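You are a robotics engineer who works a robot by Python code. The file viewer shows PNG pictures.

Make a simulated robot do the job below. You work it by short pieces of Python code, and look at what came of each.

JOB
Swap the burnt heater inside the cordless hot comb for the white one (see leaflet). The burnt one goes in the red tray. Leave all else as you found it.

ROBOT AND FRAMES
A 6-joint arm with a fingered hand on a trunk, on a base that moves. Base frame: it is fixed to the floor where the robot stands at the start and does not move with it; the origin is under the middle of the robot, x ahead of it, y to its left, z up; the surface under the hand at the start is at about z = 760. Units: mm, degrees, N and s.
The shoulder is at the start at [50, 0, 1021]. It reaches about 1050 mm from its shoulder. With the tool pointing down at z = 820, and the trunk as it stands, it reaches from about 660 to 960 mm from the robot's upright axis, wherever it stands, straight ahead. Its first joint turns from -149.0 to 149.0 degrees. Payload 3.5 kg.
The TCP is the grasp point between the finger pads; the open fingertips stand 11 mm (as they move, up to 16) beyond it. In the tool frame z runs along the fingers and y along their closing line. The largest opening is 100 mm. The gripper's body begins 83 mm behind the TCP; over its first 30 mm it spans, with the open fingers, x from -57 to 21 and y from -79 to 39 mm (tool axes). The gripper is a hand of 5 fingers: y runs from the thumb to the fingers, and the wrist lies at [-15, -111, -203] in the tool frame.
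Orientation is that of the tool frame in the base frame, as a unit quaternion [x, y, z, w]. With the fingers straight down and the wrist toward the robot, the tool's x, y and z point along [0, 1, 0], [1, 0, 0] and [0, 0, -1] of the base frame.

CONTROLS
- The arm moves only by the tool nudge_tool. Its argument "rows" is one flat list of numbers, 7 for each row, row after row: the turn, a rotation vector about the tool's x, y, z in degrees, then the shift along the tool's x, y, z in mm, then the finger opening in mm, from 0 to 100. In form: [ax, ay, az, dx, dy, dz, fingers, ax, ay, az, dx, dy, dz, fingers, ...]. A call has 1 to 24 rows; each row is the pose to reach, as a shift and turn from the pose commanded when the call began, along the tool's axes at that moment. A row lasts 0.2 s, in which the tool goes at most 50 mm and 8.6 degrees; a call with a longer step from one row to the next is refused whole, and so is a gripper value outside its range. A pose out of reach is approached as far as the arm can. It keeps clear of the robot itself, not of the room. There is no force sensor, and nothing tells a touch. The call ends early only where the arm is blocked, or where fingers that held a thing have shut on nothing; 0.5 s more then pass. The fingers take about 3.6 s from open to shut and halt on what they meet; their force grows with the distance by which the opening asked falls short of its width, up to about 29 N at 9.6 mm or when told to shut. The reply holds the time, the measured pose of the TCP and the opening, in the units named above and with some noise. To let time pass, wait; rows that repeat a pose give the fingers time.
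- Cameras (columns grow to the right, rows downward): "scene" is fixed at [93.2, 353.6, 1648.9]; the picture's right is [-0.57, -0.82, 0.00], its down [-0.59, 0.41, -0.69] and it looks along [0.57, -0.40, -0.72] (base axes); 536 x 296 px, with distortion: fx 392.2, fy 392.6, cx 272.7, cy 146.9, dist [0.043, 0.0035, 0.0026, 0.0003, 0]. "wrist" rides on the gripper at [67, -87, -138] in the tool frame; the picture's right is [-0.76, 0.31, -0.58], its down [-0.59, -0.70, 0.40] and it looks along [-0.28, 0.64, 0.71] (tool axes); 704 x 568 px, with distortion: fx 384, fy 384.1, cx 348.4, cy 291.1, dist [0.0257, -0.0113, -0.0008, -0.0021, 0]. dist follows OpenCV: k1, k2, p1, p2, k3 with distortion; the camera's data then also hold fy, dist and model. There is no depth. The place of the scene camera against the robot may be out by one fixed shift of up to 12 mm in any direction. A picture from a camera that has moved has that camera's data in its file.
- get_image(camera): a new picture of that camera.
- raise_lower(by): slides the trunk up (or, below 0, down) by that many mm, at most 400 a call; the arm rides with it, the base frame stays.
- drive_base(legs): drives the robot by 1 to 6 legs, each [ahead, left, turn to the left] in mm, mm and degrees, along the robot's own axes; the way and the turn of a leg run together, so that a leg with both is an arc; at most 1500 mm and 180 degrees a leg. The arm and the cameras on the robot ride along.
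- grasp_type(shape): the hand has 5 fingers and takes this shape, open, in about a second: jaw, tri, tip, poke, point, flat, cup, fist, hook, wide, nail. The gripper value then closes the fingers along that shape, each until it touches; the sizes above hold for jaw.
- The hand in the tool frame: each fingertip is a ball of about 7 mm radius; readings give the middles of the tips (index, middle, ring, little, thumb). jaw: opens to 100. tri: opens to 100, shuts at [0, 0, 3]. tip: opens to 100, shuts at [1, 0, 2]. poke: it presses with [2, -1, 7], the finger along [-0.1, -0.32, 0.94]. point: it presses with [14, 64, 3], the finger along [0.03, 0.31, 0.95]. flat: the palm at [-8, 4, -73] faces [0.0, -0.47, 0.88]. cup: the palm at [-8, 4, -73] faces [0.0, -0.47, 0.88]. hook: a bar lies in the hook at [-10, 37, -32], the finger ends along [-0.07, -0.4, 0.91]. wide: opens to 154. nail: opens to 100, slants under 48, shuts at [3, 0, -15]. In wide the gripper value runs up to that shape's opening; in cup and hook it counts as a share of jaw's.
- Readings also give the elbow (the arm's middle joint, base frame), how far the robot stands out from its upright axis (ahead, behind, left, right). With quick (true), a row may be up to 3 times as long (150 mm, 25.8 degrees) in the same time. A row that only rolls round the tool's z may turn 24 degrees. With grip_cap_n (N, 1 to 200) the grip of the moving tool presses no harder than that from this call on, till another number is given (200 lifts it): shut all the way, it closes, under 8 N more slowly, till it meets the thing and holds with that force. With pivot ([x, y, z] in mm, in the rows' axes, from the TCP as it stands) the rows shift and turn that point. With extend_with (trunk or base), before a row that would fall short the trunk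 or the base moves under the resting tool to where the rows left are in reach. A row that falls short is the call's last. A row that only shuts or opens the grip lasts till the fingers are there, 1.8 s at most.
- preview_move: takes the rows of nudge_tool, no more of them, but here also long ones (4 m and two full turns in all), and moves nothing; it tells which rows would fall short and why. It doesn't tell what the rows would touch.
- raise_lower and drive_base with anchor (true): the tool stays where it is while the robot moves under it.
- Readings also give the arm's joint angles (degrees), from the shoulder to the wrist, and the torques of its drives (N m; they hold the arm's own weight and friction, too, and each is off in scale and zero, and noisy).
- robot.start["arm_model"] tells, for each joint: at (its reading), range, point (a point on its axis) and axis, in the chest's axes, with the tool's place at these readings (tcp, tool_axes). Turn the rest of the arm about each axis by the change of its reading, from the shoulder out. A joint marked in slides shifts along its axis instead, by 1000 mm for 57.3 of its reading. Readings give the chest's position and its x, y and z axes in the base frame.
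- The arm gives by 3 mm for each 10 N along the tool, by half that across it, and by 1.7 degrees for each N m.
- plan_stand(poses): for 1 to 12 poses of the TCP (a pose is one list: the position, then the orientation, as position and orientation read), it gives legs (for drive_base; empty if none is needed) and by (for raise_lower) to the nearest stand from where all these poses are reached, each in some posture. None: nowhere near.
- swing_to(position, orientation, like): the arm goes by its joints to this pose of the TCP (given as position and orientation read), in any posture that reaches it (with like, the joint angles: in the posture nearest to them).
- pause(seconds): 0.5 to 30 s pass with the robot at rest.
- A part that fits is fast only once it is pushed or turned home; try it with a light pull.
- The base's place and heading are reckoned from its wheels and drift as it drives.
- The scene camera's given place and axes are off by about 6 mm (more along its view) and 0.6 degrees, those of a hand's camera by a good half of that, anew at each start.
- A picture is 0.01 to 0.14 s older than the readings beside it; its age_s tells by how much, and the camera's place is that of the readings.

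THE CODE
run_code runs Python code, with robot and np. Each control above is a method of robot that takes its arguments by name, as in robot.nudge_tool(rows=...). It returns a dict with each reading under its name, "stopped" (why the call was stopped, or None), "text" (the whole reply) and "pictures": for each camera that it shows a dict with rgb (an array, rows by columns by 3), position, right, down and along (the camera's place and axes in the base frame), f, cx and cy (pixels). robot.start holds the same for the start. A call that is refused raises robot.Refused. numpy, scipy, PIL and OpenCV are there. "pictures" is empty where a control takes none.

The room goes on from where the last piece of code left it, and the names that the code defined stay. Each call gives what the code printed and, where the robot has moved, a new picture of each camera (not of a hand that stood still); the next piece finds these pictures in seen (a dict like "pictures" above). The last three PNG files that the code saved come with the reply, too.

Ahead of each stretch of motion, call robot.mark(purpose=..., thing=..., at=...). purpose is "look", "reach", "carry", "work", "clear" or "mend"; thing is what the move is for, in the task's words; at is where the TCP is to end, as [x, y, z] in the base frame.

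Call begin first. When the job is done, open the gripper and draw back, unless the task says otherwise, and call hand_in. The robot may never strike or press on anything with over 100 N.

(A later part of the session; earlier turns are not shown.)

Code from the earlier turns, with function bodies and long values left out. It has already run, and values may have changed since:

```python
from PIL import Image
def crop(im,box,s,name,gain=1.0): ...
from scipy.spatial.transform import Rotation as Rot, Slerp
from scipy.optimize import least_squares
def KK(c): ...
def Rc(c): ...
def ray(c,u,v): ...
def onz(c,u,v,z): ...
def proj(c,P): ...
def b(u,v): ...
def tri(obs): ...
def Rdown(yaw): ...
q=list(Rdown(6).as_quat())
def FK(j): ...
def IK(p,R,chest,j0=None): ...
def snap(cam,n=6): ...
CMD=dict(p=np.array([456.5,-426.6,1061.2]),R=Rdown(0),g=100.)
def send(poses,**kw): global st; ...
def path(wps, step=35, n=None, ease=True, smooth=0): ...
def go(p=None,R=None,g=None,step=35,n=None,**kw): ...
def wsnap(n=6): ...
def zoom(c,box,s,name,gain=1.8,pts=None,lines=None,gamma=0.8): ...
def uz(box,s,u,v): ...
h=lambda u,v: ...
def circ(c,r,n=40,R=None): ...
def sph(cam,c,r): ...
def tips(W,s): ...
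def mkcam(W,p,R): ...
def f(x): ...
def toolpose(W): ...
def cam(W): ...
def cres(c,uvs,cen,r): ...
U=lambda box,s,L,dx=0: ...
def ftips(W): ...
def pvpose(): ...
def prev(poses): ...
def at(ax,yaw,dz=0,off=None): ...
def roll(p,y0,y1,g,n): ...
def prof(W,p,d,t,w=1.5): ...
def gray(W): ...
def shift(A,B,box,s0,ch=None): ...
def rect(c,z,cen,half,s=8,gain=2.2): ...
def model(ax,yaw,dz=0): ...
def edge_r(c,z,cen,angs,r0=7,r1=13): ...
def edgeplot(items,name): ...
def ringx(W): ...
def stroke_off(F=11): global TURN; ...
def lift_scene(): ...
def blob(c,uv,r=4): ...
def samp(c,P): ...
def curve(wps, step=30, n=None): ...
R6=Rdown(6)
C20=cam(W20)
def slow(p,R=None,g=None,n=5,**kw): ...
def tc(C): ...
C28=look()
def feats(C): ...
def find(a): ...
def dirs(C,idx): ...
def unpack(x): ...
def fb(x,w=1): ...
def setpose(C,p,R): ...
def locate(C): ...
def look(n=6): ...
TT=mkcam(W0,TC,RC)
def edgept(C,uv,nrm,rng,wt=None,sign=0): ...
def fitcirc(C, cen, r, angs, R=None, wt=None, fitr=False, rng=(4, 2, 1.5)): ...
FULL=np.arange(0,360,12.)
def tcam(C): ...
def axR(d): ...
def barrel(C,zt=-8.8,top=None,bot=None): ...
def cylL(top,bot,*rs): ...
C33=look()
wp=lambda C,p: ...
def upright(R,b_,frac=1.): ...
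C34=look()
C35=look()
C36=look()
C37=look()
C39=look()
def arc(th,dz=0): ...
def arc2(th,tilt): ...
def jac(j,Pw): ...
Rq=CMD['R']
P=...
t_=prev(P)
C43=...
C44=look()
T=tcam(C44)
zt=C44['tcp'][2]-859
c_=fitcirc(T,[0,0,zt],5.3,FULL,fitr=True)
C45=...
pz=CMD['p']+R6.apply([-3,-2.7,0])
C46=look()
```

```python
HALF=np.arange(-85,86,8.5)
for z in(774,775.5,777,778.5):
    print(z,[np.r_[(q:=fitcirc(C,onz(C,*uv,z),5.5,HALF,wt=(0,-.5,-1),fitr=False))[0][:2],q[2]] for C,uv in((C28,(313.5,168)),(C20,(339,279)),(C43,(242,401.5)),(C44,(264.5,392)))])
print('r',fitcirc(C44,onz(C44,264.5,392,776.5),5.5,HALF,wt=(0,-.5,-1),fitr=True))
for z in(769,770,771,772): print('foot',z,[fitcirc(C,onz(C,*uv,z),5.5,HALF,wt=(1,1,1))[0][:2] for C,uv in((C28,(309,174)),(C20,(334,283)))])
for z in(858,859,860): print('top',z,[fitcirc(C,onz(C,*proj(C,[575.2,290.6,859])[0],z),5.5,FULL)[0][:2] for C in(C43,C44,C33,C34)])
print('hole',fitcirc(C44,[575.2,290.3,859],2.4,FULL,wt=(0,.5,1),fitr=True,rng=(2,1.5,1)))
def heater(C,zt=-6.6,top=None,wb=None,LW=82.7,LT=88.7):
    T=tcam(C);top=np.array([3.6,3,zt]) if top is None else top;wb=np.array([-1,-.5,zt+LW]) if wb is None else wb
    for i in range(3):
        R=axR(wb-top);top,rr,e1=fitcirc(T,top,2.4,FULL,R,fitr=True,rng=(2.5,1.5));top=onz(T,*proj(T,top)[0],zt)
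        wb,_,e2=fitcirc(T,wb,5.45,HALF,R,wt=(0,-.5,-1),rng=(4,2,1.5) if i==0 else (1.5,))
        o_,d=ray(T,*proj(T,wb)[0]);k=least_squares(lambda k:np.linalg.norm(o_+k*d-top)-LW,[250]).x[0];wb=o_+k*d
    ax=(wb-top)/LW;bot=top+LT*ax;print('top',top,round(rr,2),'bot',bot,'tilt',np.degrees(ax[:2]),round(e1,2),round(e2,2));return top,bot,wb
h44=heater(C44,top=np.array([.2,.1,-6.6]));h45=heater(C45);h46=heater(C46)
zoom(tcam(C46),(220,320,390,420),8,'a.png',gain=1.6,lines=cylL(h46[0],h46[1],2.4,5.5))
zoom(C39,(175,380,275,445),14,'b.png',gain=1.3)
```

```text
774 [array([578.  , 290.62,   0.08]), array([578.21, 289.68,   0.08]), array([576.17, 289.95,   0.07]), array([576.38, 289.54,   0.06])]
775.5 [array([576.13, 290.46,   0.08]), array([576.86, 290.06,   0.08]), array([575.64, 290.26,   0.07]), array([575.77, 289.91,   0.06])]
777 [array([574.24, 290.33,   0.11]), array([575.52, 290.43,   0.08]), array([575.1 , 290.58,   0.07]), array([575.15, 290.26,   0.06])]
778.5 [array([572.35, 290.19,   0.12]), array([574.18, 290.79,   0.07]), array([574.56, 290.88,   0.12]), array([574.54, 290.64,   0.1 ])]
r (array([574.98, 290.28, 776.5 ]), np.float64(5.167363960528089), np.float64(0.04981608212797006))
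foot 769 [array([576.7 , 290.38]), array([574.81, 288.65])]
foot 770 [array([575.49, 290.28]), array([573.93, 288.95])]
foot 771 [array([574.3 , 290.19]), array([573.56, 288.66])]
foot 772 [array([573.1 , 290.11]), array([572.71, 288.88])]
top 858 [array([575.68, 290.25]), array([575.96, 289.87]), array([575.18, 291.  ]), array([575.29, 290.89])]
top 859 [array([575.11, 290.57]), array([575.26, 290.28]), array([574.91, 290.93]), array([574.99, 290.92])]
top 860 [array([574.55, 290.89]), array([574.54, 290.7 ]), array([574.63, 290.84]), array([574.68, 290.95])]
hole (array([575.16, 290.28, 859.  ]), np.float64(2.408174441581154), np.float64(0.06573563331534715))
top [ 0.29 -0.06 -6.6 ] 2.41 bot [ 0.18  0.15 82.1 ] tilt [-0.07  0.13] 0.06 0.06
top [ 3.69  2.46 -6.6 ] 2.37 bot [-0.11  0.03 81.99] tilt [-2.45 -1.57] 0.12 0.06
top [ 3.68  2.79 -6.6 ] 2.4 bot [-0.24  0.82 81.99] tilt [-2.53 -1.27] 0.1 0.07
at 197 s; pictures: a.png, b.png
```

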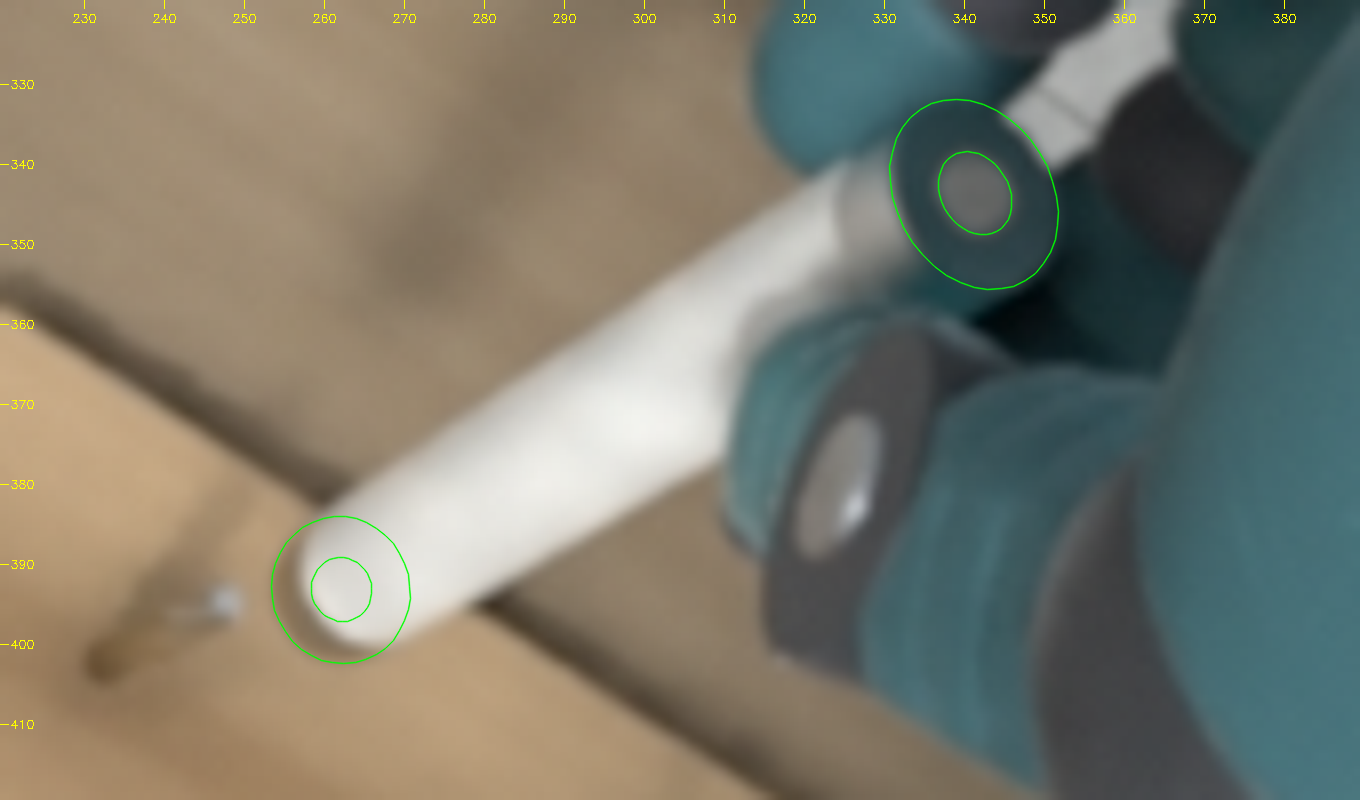

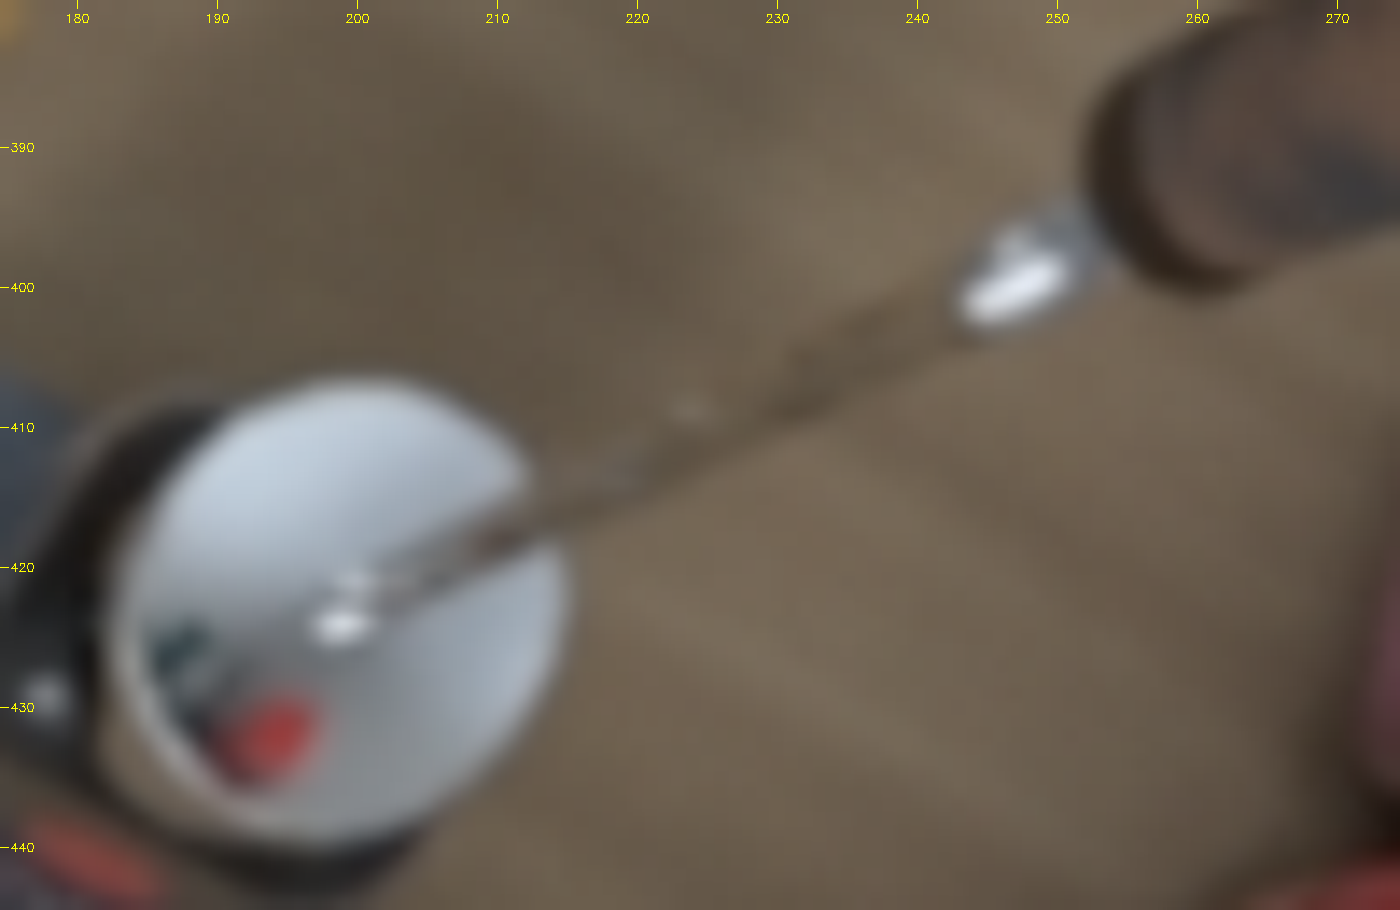

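```python
ROD=onz(C39,251.3,397.7,1012);print(ROD,fitcirc(C39,[535,100,904.5],12.5,FULL,wt=(-1,-1,-1)))
RU=upright(R6,h46)
pt=ROD+[0,0,17]-RU.apply(h46[1])
r=send(curve([([570,280,1010],R6,0),([552,190,1118],RU,0),(pt+[0,6,6],RU,0)],step=22)+[(pt+[0,2,3],RU,0),(pt+[0,.5,1],RU,0),(pt,RU,0)])
C47=look(10);h47=heater(C47,top=h46[0],wb=h46[2]);print(wp(C47,h47[0]),wp(C47,h47[1]))
zoom(C47,(180,370,290,445),14,'a.png',gain=1.5,lines=[circ(ROD,2),circ(wp(C47,h47[1]),5.5)])
zoom(C47,(180,370,290,445),14,'b.png',gain=1.5)
```

```text
[ 533.97   99.76 1012.  ] (array([534.43, 100.02, 904.5 ]), 12.5, np.float64(0.18595564369153994))
t 200.7 cmd [ 531.69   96.11 1110.88] meas-cmd [-0.19 -1.11  1.22] rot [-0.4  -0.26  0.15] grip 0.6 stopped None tq [-0.47, 9.75, 0.05, 18.41, 0.2, 1.18, 0.03]
tcp [ 532.77   95.1  1111.84] err [ 1.08 -1.02  0.96] rot [-0.22 -0.1   0.11] (257, np.float64(0.16)) [[9.1, 12.1, 3.0], [-9.1, 1.0, 3.5]] [-0.3, -9.1, 2.9]
top [ 3.66  2.13 -6.6 ] 2.35 bot [-1.35  0.1  81.94] tilt [-3.23 -1.31] 0.1 0.05
[ 534.37   98.68 1118.63] [ 534.59   97.25 1029.94]
at 201 s; pictures: scene, wrist, a.png, b.png
```

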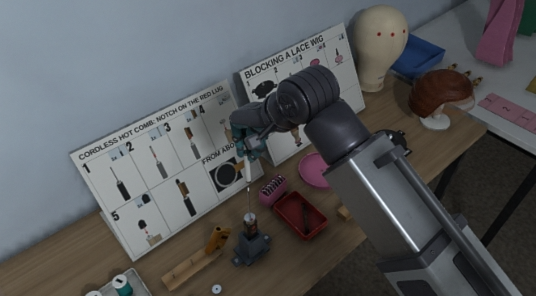

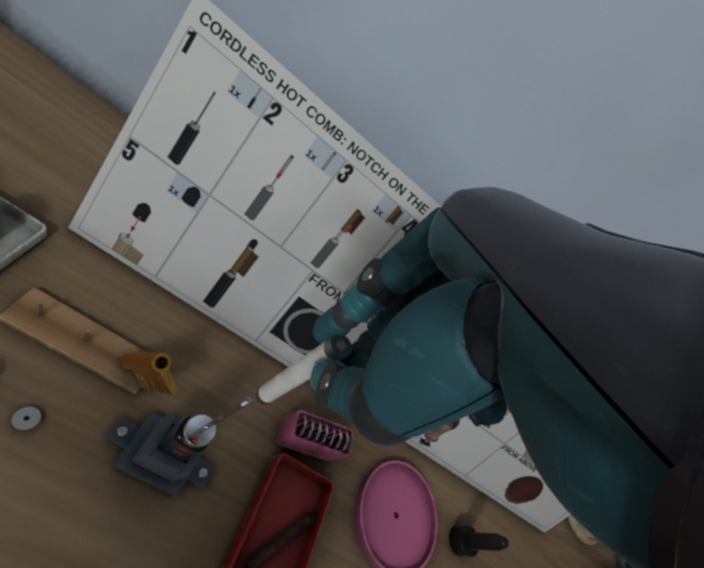

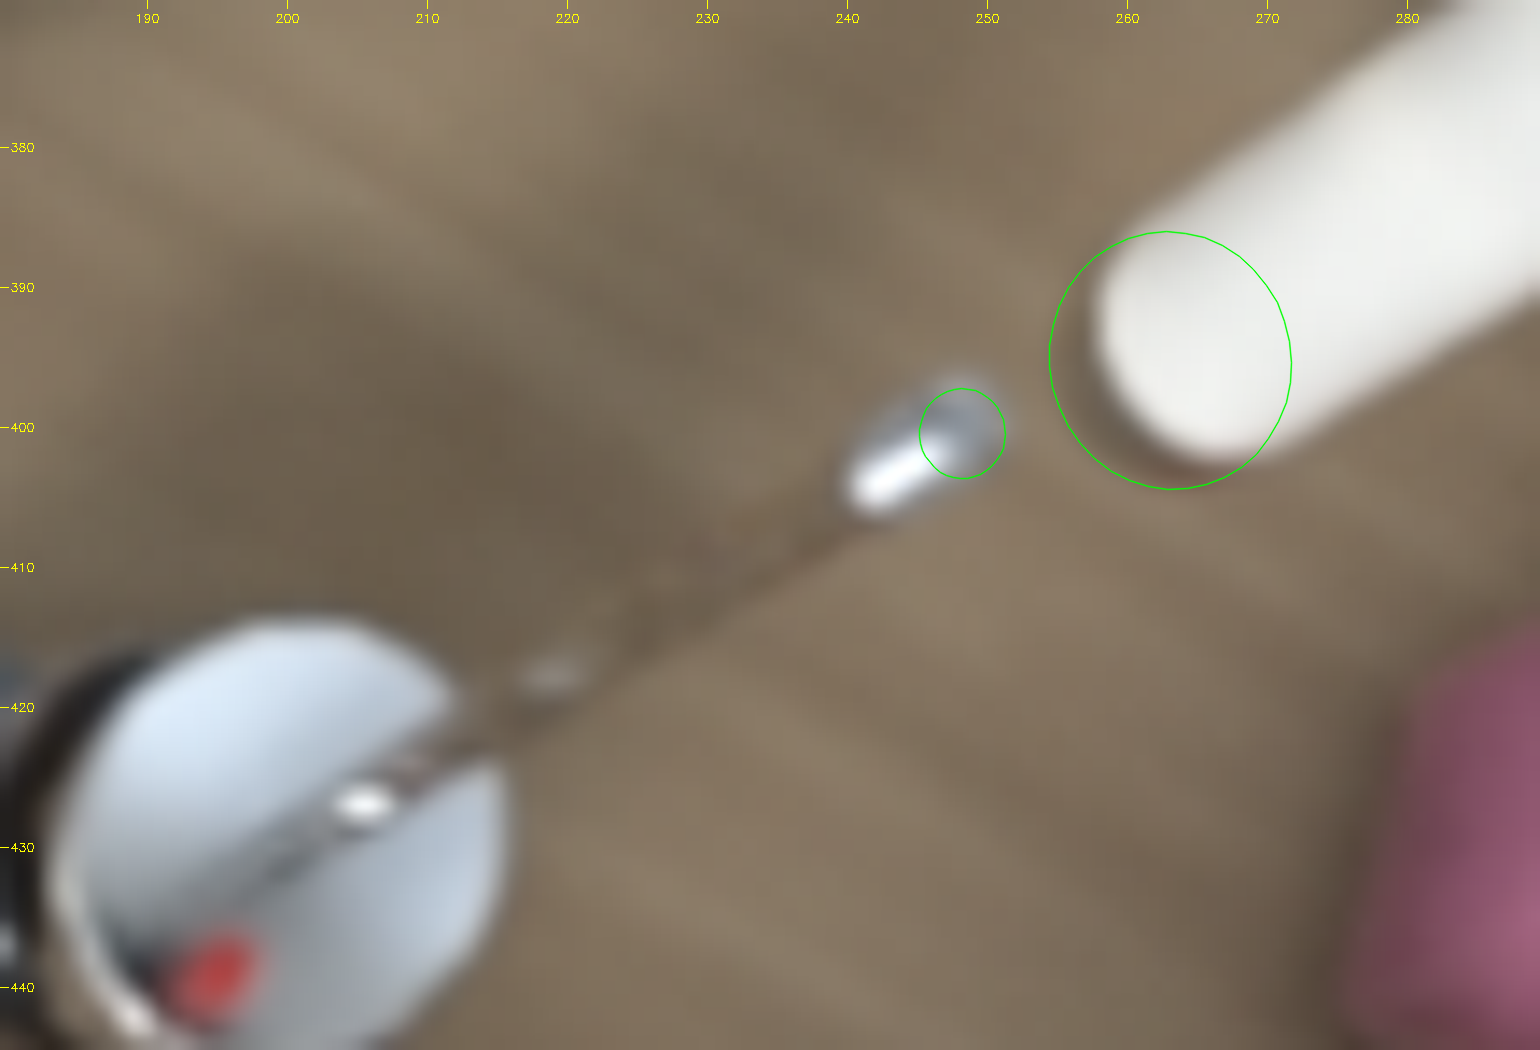

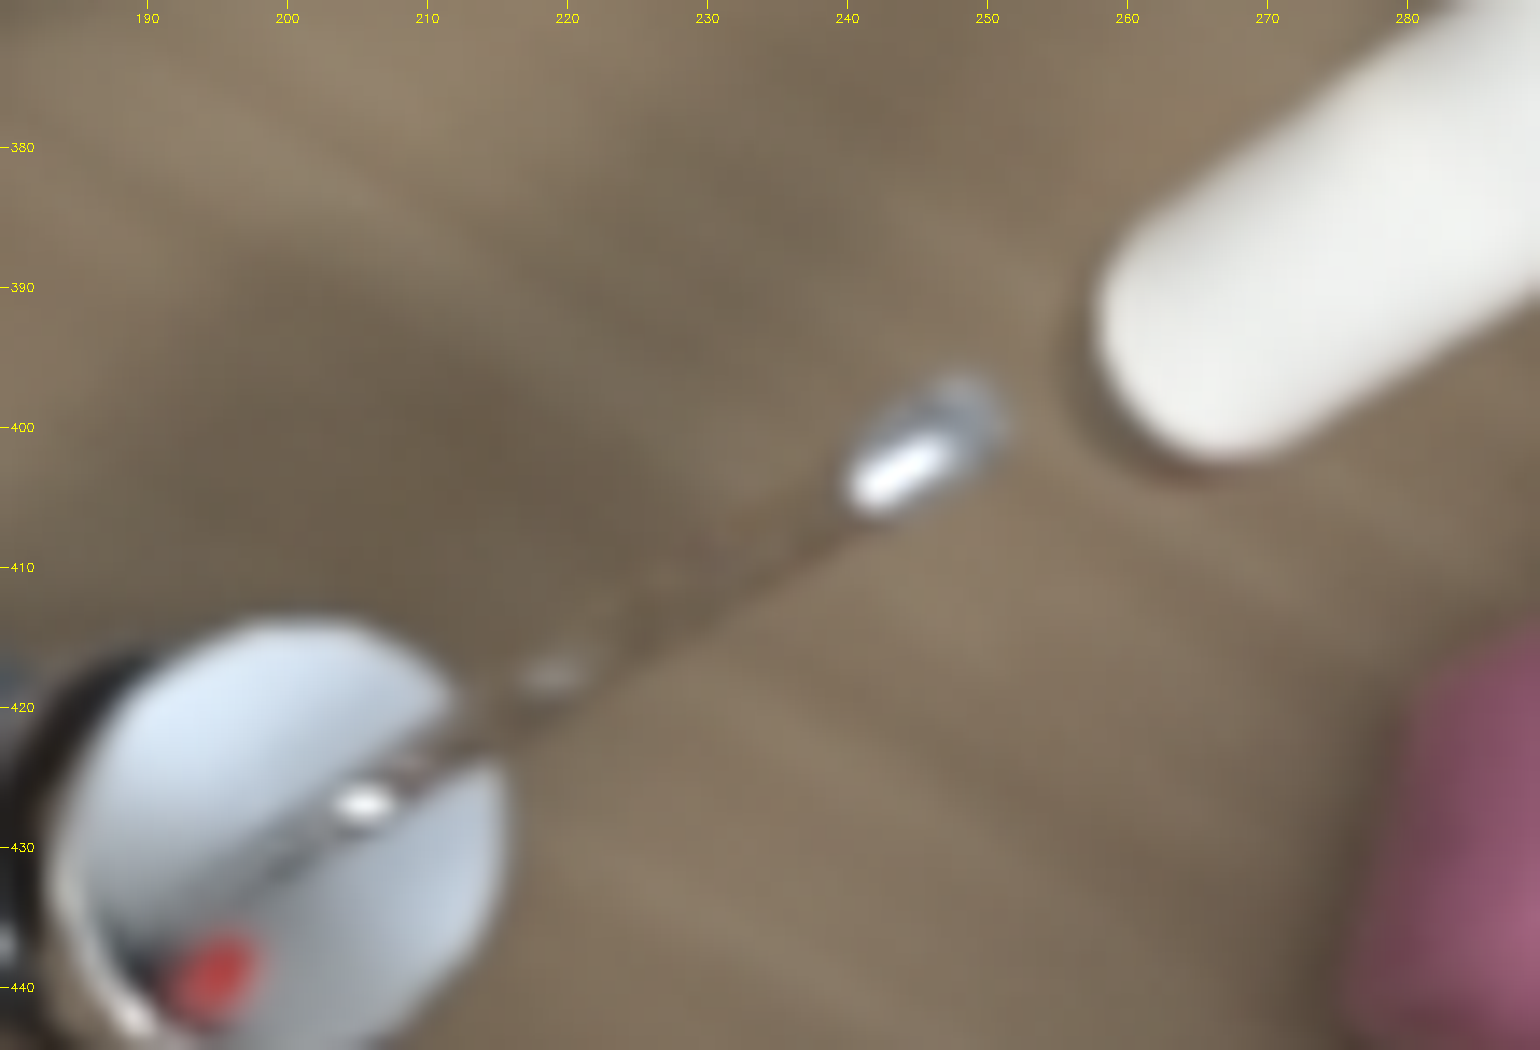

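```python
ROD=onz(C47,248.1,399.6,1012);print(ROD)
d=ROD+[0,0,3.5]-wp(C47,h47[1])
r=send(slow(CMD['p']+d+[.3,0,0],n=5))
C48=look(10);h48=heater(C48,top=h47[0],wb=h47[2]);print(wp(C48,h48[0]),wp(C48,h48[1]),wp(C48,h48[1])-ROD)
zoom(C48,(220,365,300,425),16,'a.png',gain=1.5,lines=[circ(ROD,2),circ(ROD-[0,0,8],2),circ(wp(C48,h48[1]),5.4)])
```

```text
[ 534.35  100.15 1012.  ]
t 201.9 cmd [ 531.75   99.02 1096.44] meas-cmd [ 0.15 -0.72  1.66] rot [-0.41 -0.1   0.16] grip 0.6 stopped None tq [-0.57, 10.19, -0.38, 17.57, 0.15, 1.23, -0.05]
tcp [ 532.29   97.94 1098.3 ] err [ 0.54 -1.08  1.86] rot [-0.22 -0.03  0.1 ] (268, np.float64(0.15)) [[9.1, 12.1, 3.0], [-9.1, 1.0, 3.5]] [-0.3, -9.1, 2.9]
top [ 3.59  2.15 -6.6 ] 2.36 bot [-0.71 -0.21 81.96] tilt [-2.78 -1.52] 0.11 0.04
[ 533.93  101.45 1105.08] [ 533.63  100.7  1016.39] [-0.71  0.55  4.39]
at 202 s; pictures: scene, wrist, a.png
```

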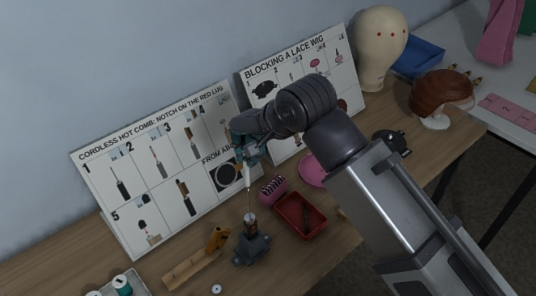

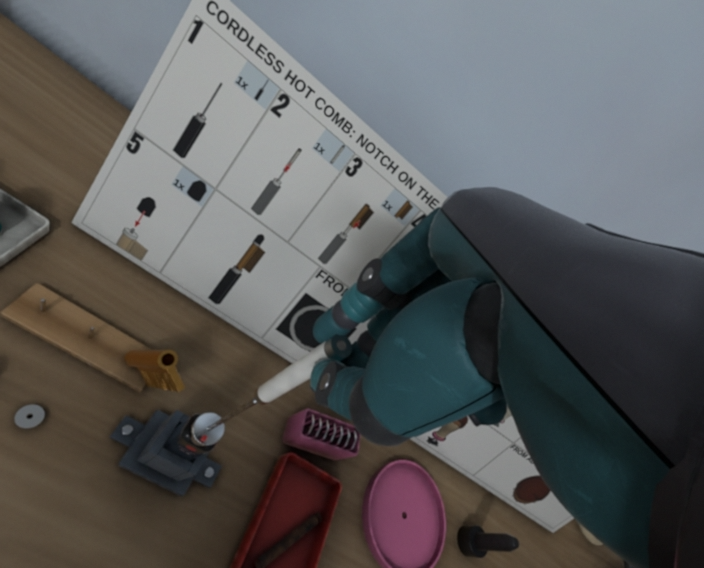

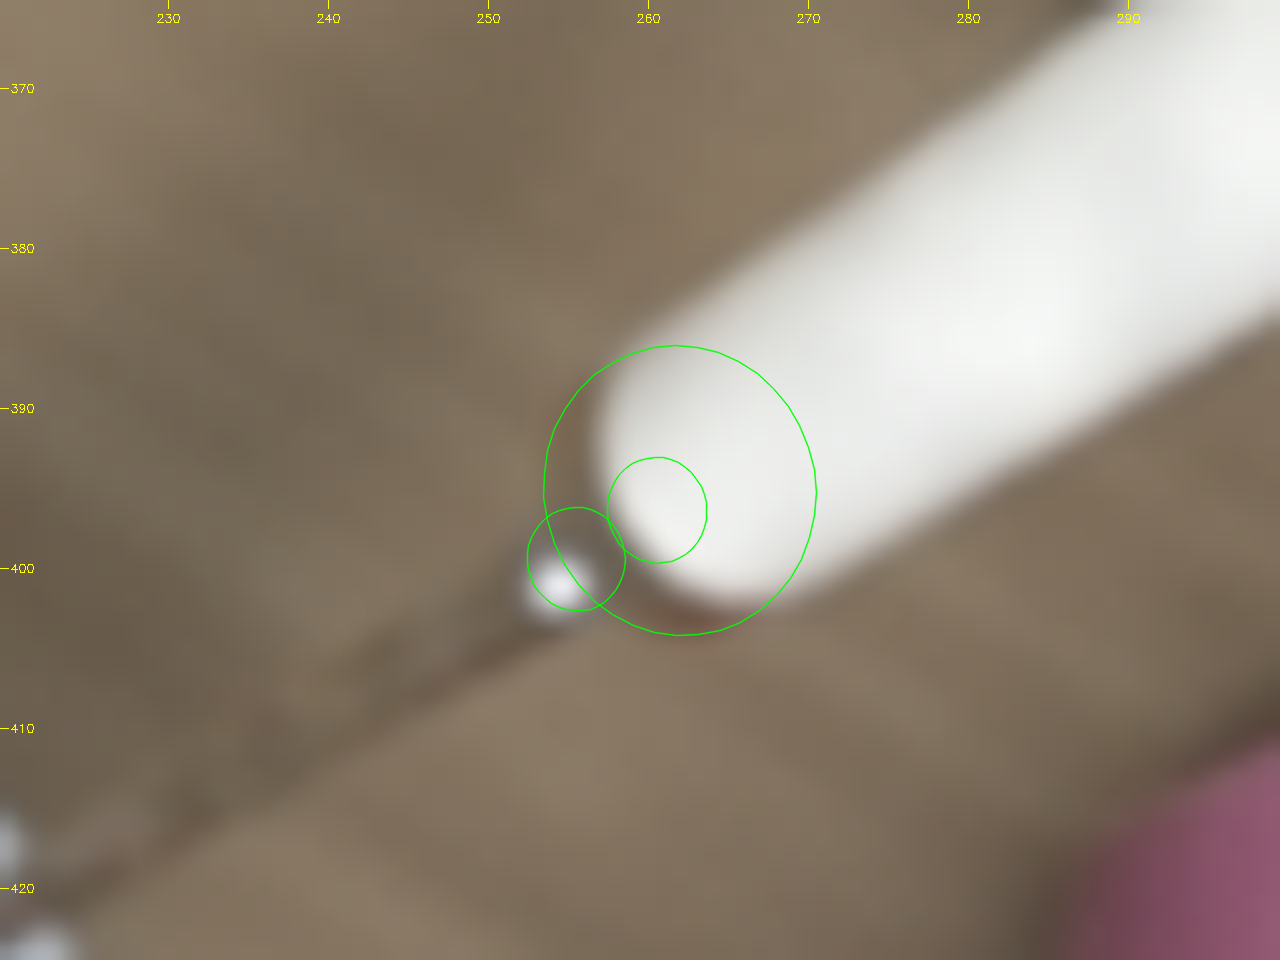

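```python
def hstep(d,n=2,name='a.png'):
    global hl,CL
    send(slow(CMD['p']+np.array(d),n=n));CL=look(10);hl=heater(CL,top=hl[0],wb=hl[2]);print('foot-rod',wp(CL,hl[1])-ROD,'top px',proj(TT,hl[0]))
    zoom(CL,(220,325,370,425),10,name,gain=1.5,lines=[circ(ROD,2),circ(ROD-[0,0,40],2),circ(wp(CL,hl[1]),5.4)])
hl=h48
hstep([.5,-.4,-3.5])
```

```text
t 202.7 cmd [ 532.25   98.62 1092.94] meas-cmd [-0.05 -0.92  1.06] rot [-0.4  -0.26  0.15] grip 0.6 stopped None tq [-0.81, 10.04, 0.05, 17.56, 0.08, 1.13, 0.03]
tcp [ 532.94   97.31 1093.95] err [ 0.68 -1.31  1.01] rot [-0.22 -0.09  0.1 ] (265, np.float64(0.15)) [[9.1, 12.1, 3.0], [-9.1, 1.0, 3.5]] [-0.3, -9.1, 2.9]
top [ 3.61  2.14 -6.6 ] 2.36 bot [-0.91 -0.17 81.95] tilt [-2.92 -1.49] 0.09 0.06
foot-rod [ 0.08 -0.28  0.05] top px [[341.05 344.9 ]]
at 203 s; pictures: scene, wrist, a.png
```

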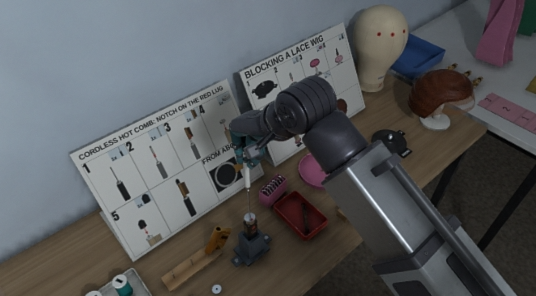

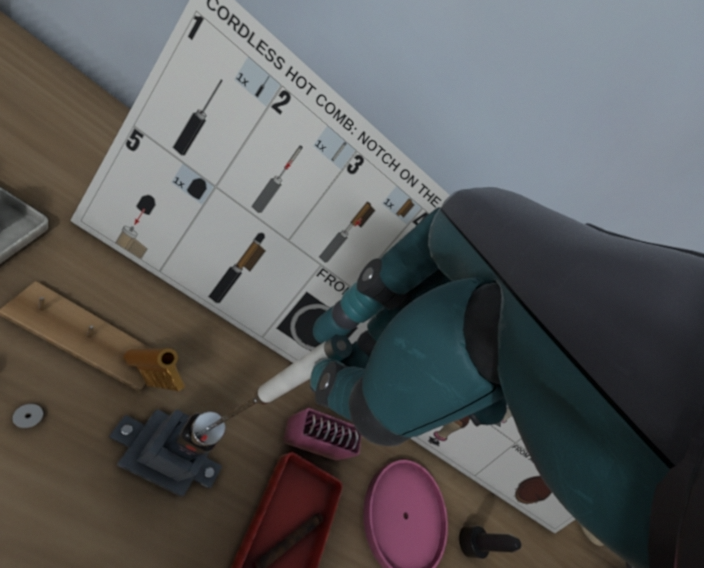

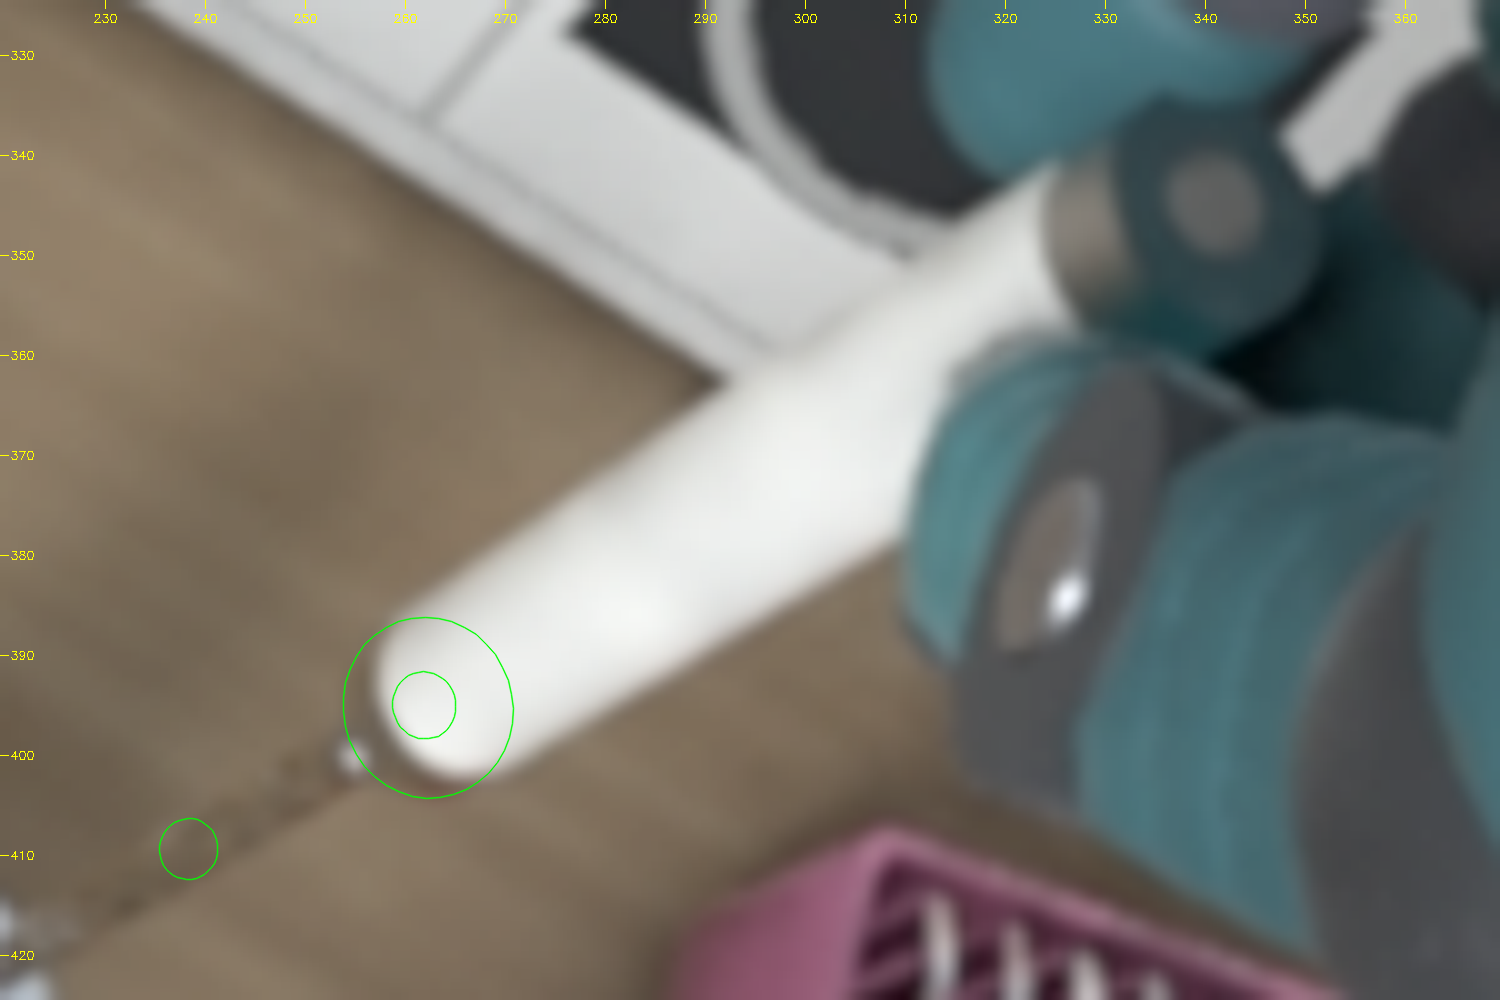

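```python
robot.mark(purpose='work',thing='white heater (slide onto the rod)',at=[532.3,98.8,987])
hstep([0,.15,-4],n=3)
```

```text
t 203.8 cmd [ 532.25   98.77 1088.94] meas-cmd [0.55 0.23 0.76] rot [-0.4  -0.26  0.15] grip 0.6 stopped None tq [-0.45, 10.72, 0.26, 17.45, 0.07, 1.05, -0.02]
tcp [ 533.31   98.57 1090.31] err [ 1.06 -0.2   1.38] rot [-0.22 -0.1   0.1 ] (270, np.float64(0.14)) [[9.1, 12.1, 3.0], [-9.1, 1.0, 3.5]] [-0.3, -9.1, 2.9]
top [ 3.67  2.18 -6.6 ] 2.35 bot [-1.53 -0.37 81.91] tilt [-3.36 -1.65] 0.1 0.06
foot-rod [ 0.32  0.33 -3.58] top px [[340.97 344.74]]
at 204 s; pictures: scene, wrist, a.png
```

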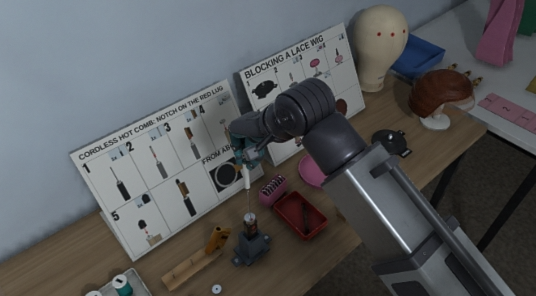

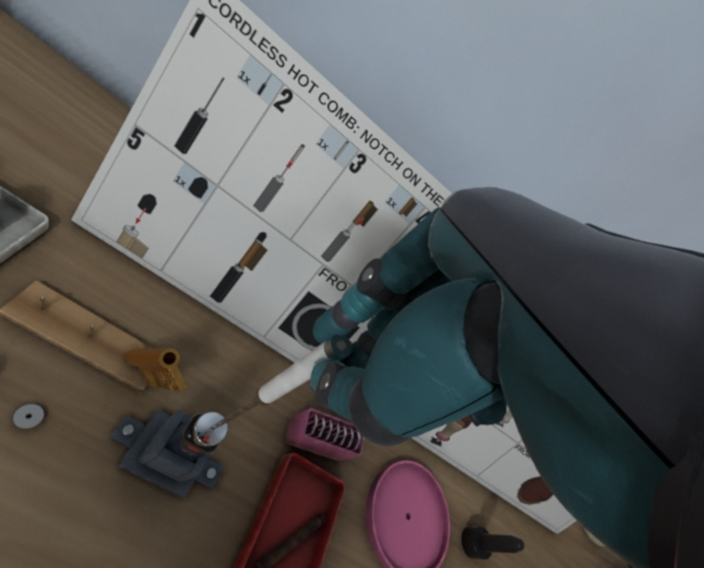

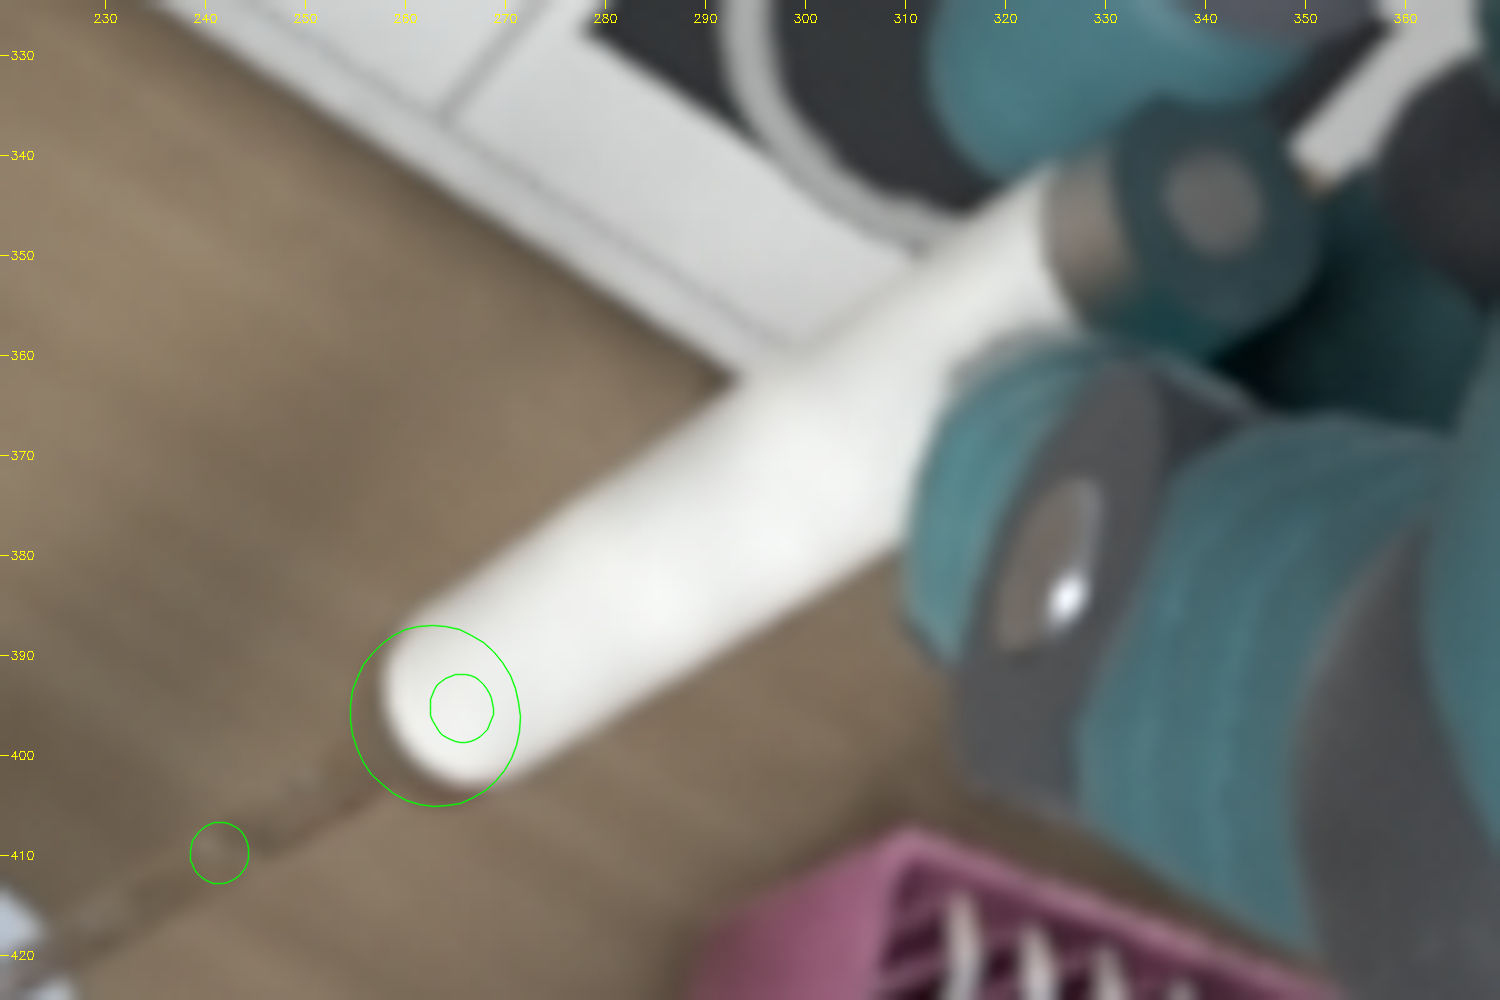

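```python
pa=CMD['p']+[-.6,-1.6,0]
P=[(CMD['p']+[-.3,-.8,-4],RU,0)]+[(pa+[0,0,-dz],RU,0) for dz in(10,17,25,33,40)]
send(P);CL=look();hl=heater(CL,top=hl[0],wb=hl[2]);print(wp(CL,hl[0]),wp(CL,hl[1]),proj(TT,hl[0]))
if np.linalg.norm(proj(TT,hl[0])[0]-[341,344.8])<2:
    send([(np.array([pa[0],pa[1],z]),RU,0) for z in(1042,1033,1024,1015,1006,998,992,988,986)])
    CL=look();hl=heater(CL,top=hl[0],wb=hl[2]);print(wp(CL,hl[0]),wp(CL,hl[1]),proj(TT,hl[0]))
zoom(CL,(220,310,390,425),9,'a.png',gain=1.5)
```

```text
t 205.2 cmd [ 531.65   97.17 1048.94] meas-cmd [ 0.95 -0.57  1.16] rot [-0.4  -0.26  0.15] grip 0.6 stopped None tq [-0.16, 10.15, -0.77, 15.47, 0.09, 1.23, 0.0]
tcp [ 532.93   96.2  1050.53] err [ 1.28 -0.96  1.6 ] rot [-0.21 -0.08  0.13] (280, np.float64(0.13)) [[9.1, 12.1, 3.0], [-9.1, 1.0, 3.5]] [-0.3, -9.1, 2.9]
top [ 3.57  2.12 -6.6 ] 2.36 bot [-0.34 -0.21 81.98] tilt [-2.52 -1.51] 0.1 0.01
[ 534.53   99.69 1057.32] [534.3   99.34 968.62] [[341.12 344.98]]
t 207.3 cmd [531.65  97.17 986.  ] meas-cmd [-0.45 -0.57  0.2 ] rot [-0.4  -0.26  0.15] grip 0.6 stopped None tq [-0.41, 9.22, -0.52, 10.76, 0.22, 1.05, 0.06]
tcp [531.44  96.86 986.8 ] err [-0.21 -0.31  0.8 ] rot [-0.23 -0.06  0.1 ] (271, np.float64(0.15)) [[9.1, 12.1, 3.0], [-9.1, 1.0, 3.5]] [0.1, -8.2, 3.8]
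top [ 2.09  3.49 -6.6 ] 1.34 bot [-0.73  0.97 82.02] tilt [-1.82 -1.63] 0.19 0.24
[534.57  99.03 993.56] [533.99  99.71 904.86] [[344.65 344.35]]
at 207 s; pictures: scene, wrist, a.png
```

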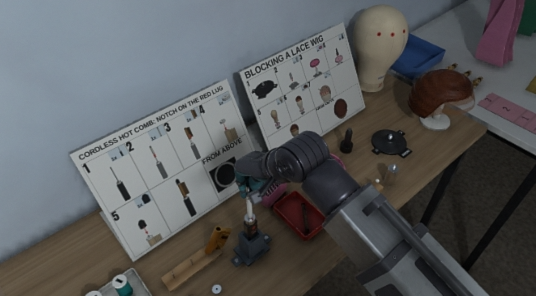

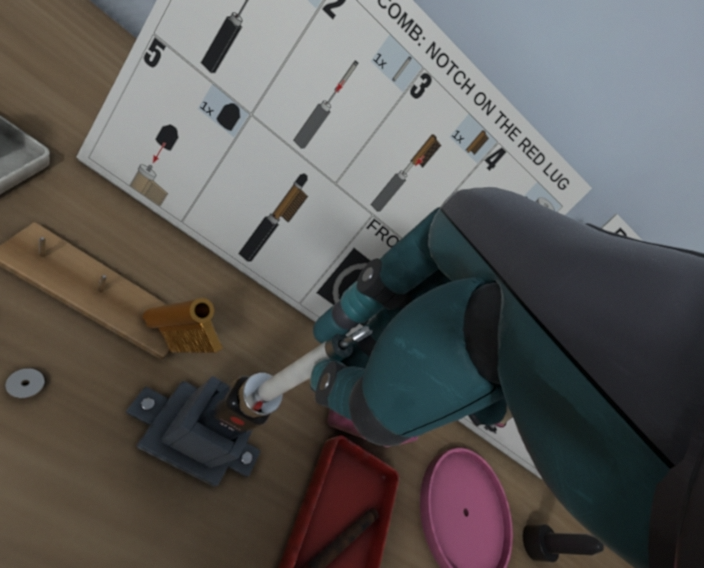

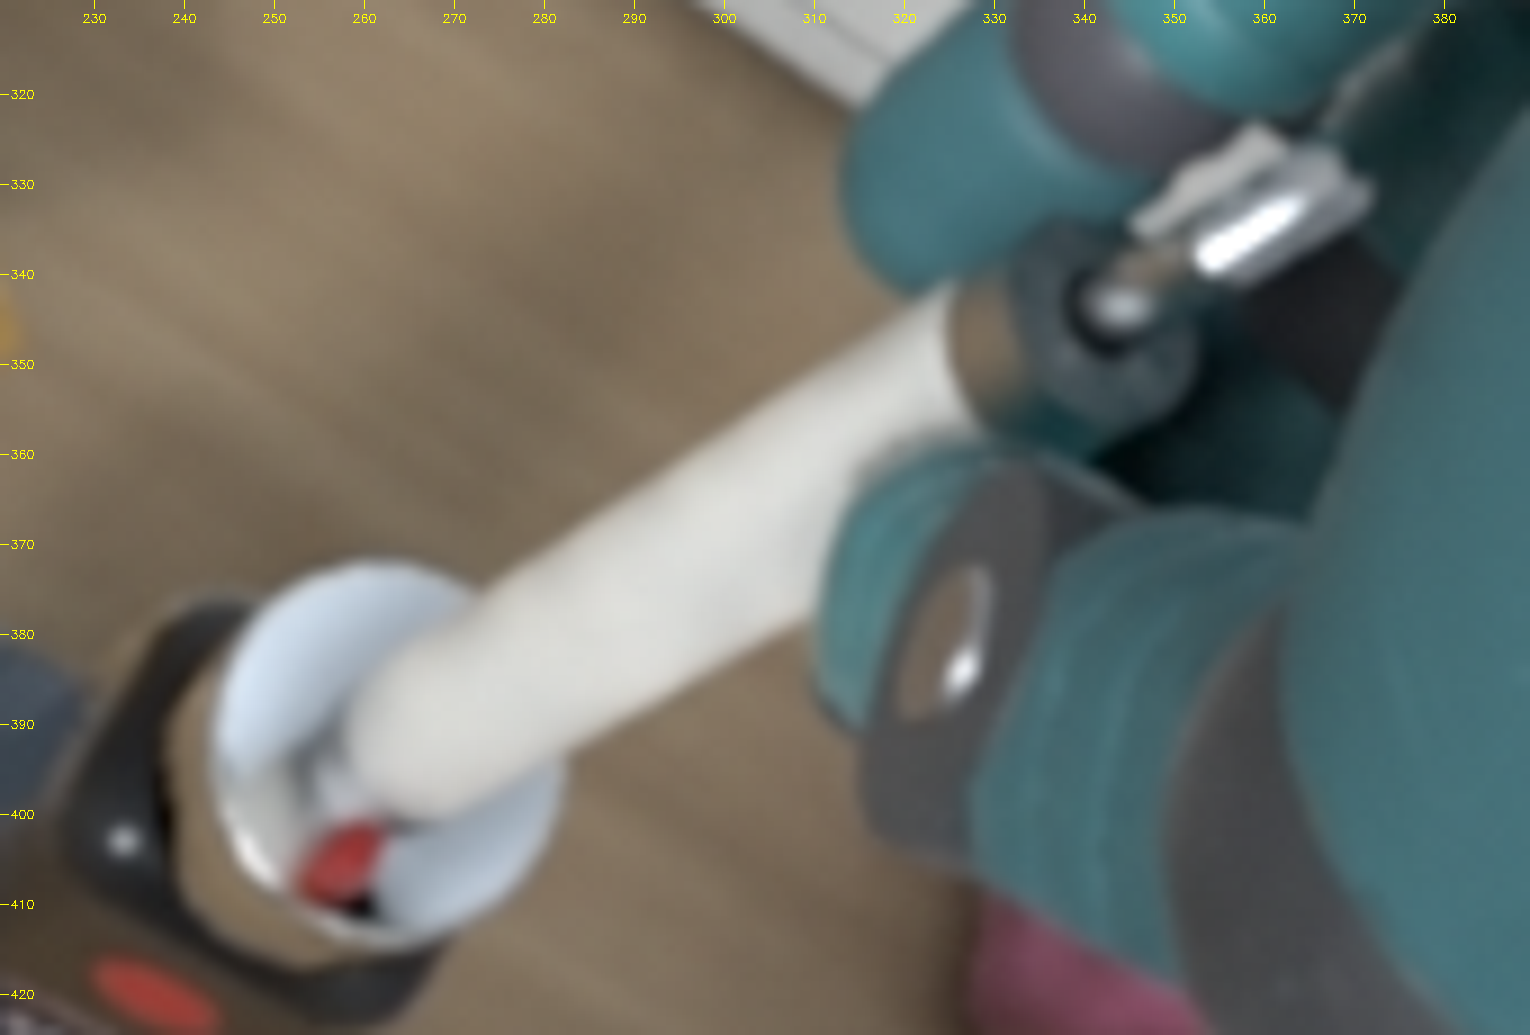

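```python
ps=CMD['p']+[0,0,-1.7]
send([(ps,RU,0),(ps,RU,30)]);C50=look()
obs=[(C37,201.8,305),(C39,160.5,352),(C47,162.5,362.5),(C50,*proj(C50,onz(CL,201.5,310,863))[0]),(C43,476,511),(C44,531.5,513.5),(C46,459.5,507)]
BT,res=tri(obs);print(BT,res)
BF=np.array([587.4,193,773.5]);Rb_=axR(BT-BF)
ob2=[(C,*proj(C,fitcirc(C,BT,5.75,FULL,Rb_,wt=(1,1,0))[0])[0]) for C,_,_ in obs];BT,res=tri(ob2);print(BT,res)
ob3=[(C,*proj(C,fitcirc(C,BF,8.75,np.arange(-80,81,10.),Rb_,wt=(-1,0,1.6))[0])[0]) for C in(C35,C36,C37,C44,C46)];BF,res=tri(ob3);print(BF,res)
d=BT-BF;print(np.linalg.norm(d),np.degrees(np.arccos(d[2]/np.linalg.norm(d))),np.degrees(np.arctan2(d[1],d[0])))
bz=d/np.linalg.norm(d);o_,dd=ray(C37,217.5,345.3);TE=o_+dd*((BT-o_)@bz)/(dd@bz);print('teeth end',TE,TE-BT,np.linalg.norm(TE-BT))
Lb=cylL(BT,BF,5.75,8.75)+[np.array([BT,TE,TE-80*bz])]
Image.fromarray(np.hstack([zoom(C37,(130,270,240,370),7,None,lines=Lb),zoom(C44,(360,440,550,568),700/128,None,lines=Lb)])).save('b.png')
Image.fromarray(np.hstack([zoom(c,(310,305,395,385),10,None,gain=1.7) for c in(C37,C50)])).save('a.png')
```

```text
t 208.9 cmd [531.65  97.17 984.3 ] meas-cmd [-0.55  0.43  0.4 ] rot [-0.4  -0.26  0.15] grip 29.5 stopped None tq [0.06, 10.61, -0.02, 11.73, 0.19, 1.14, -0.02]
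tcp [531.54  97.14 984.53] err [-0.12 -0.03  0.23] rot [-0.23 -0.08  0.11] (268, np.float64(0.15)) [[9.0, 23.5, 3.9], [-9.4, 22.5, 3.4]] [-1.1, -23.1, 3.3]
[574.95 162.33 862.18] [ 0.28  0.53 -0.62  1.26 -1.29  0.07  0.16  0.4   0.35 -0.48  0.05 -0.13  0.43 -0.92]
[574.96 162.47 862.11] [ 0.1   0.31 -0.38  0.02  0.13  0.39 -0.34 -0.1  -0.13 -0.38 -0.27 -0.49  0.82  0.55]
[587.06 195.07 776.85] [ 1.14 -0.82  0.07 -0.58 -0.74 -1.01 -2.55  2.01  1.44 -0.55]
92.06875346810074 22.18886970931989 -110.36878153263321
teeth end [564.32 135.06 850.11] [-10.64 -27.42 -11.99] 31.76336498204153
at 209 s; pictures: scene, wrist, b.png, a.png
```

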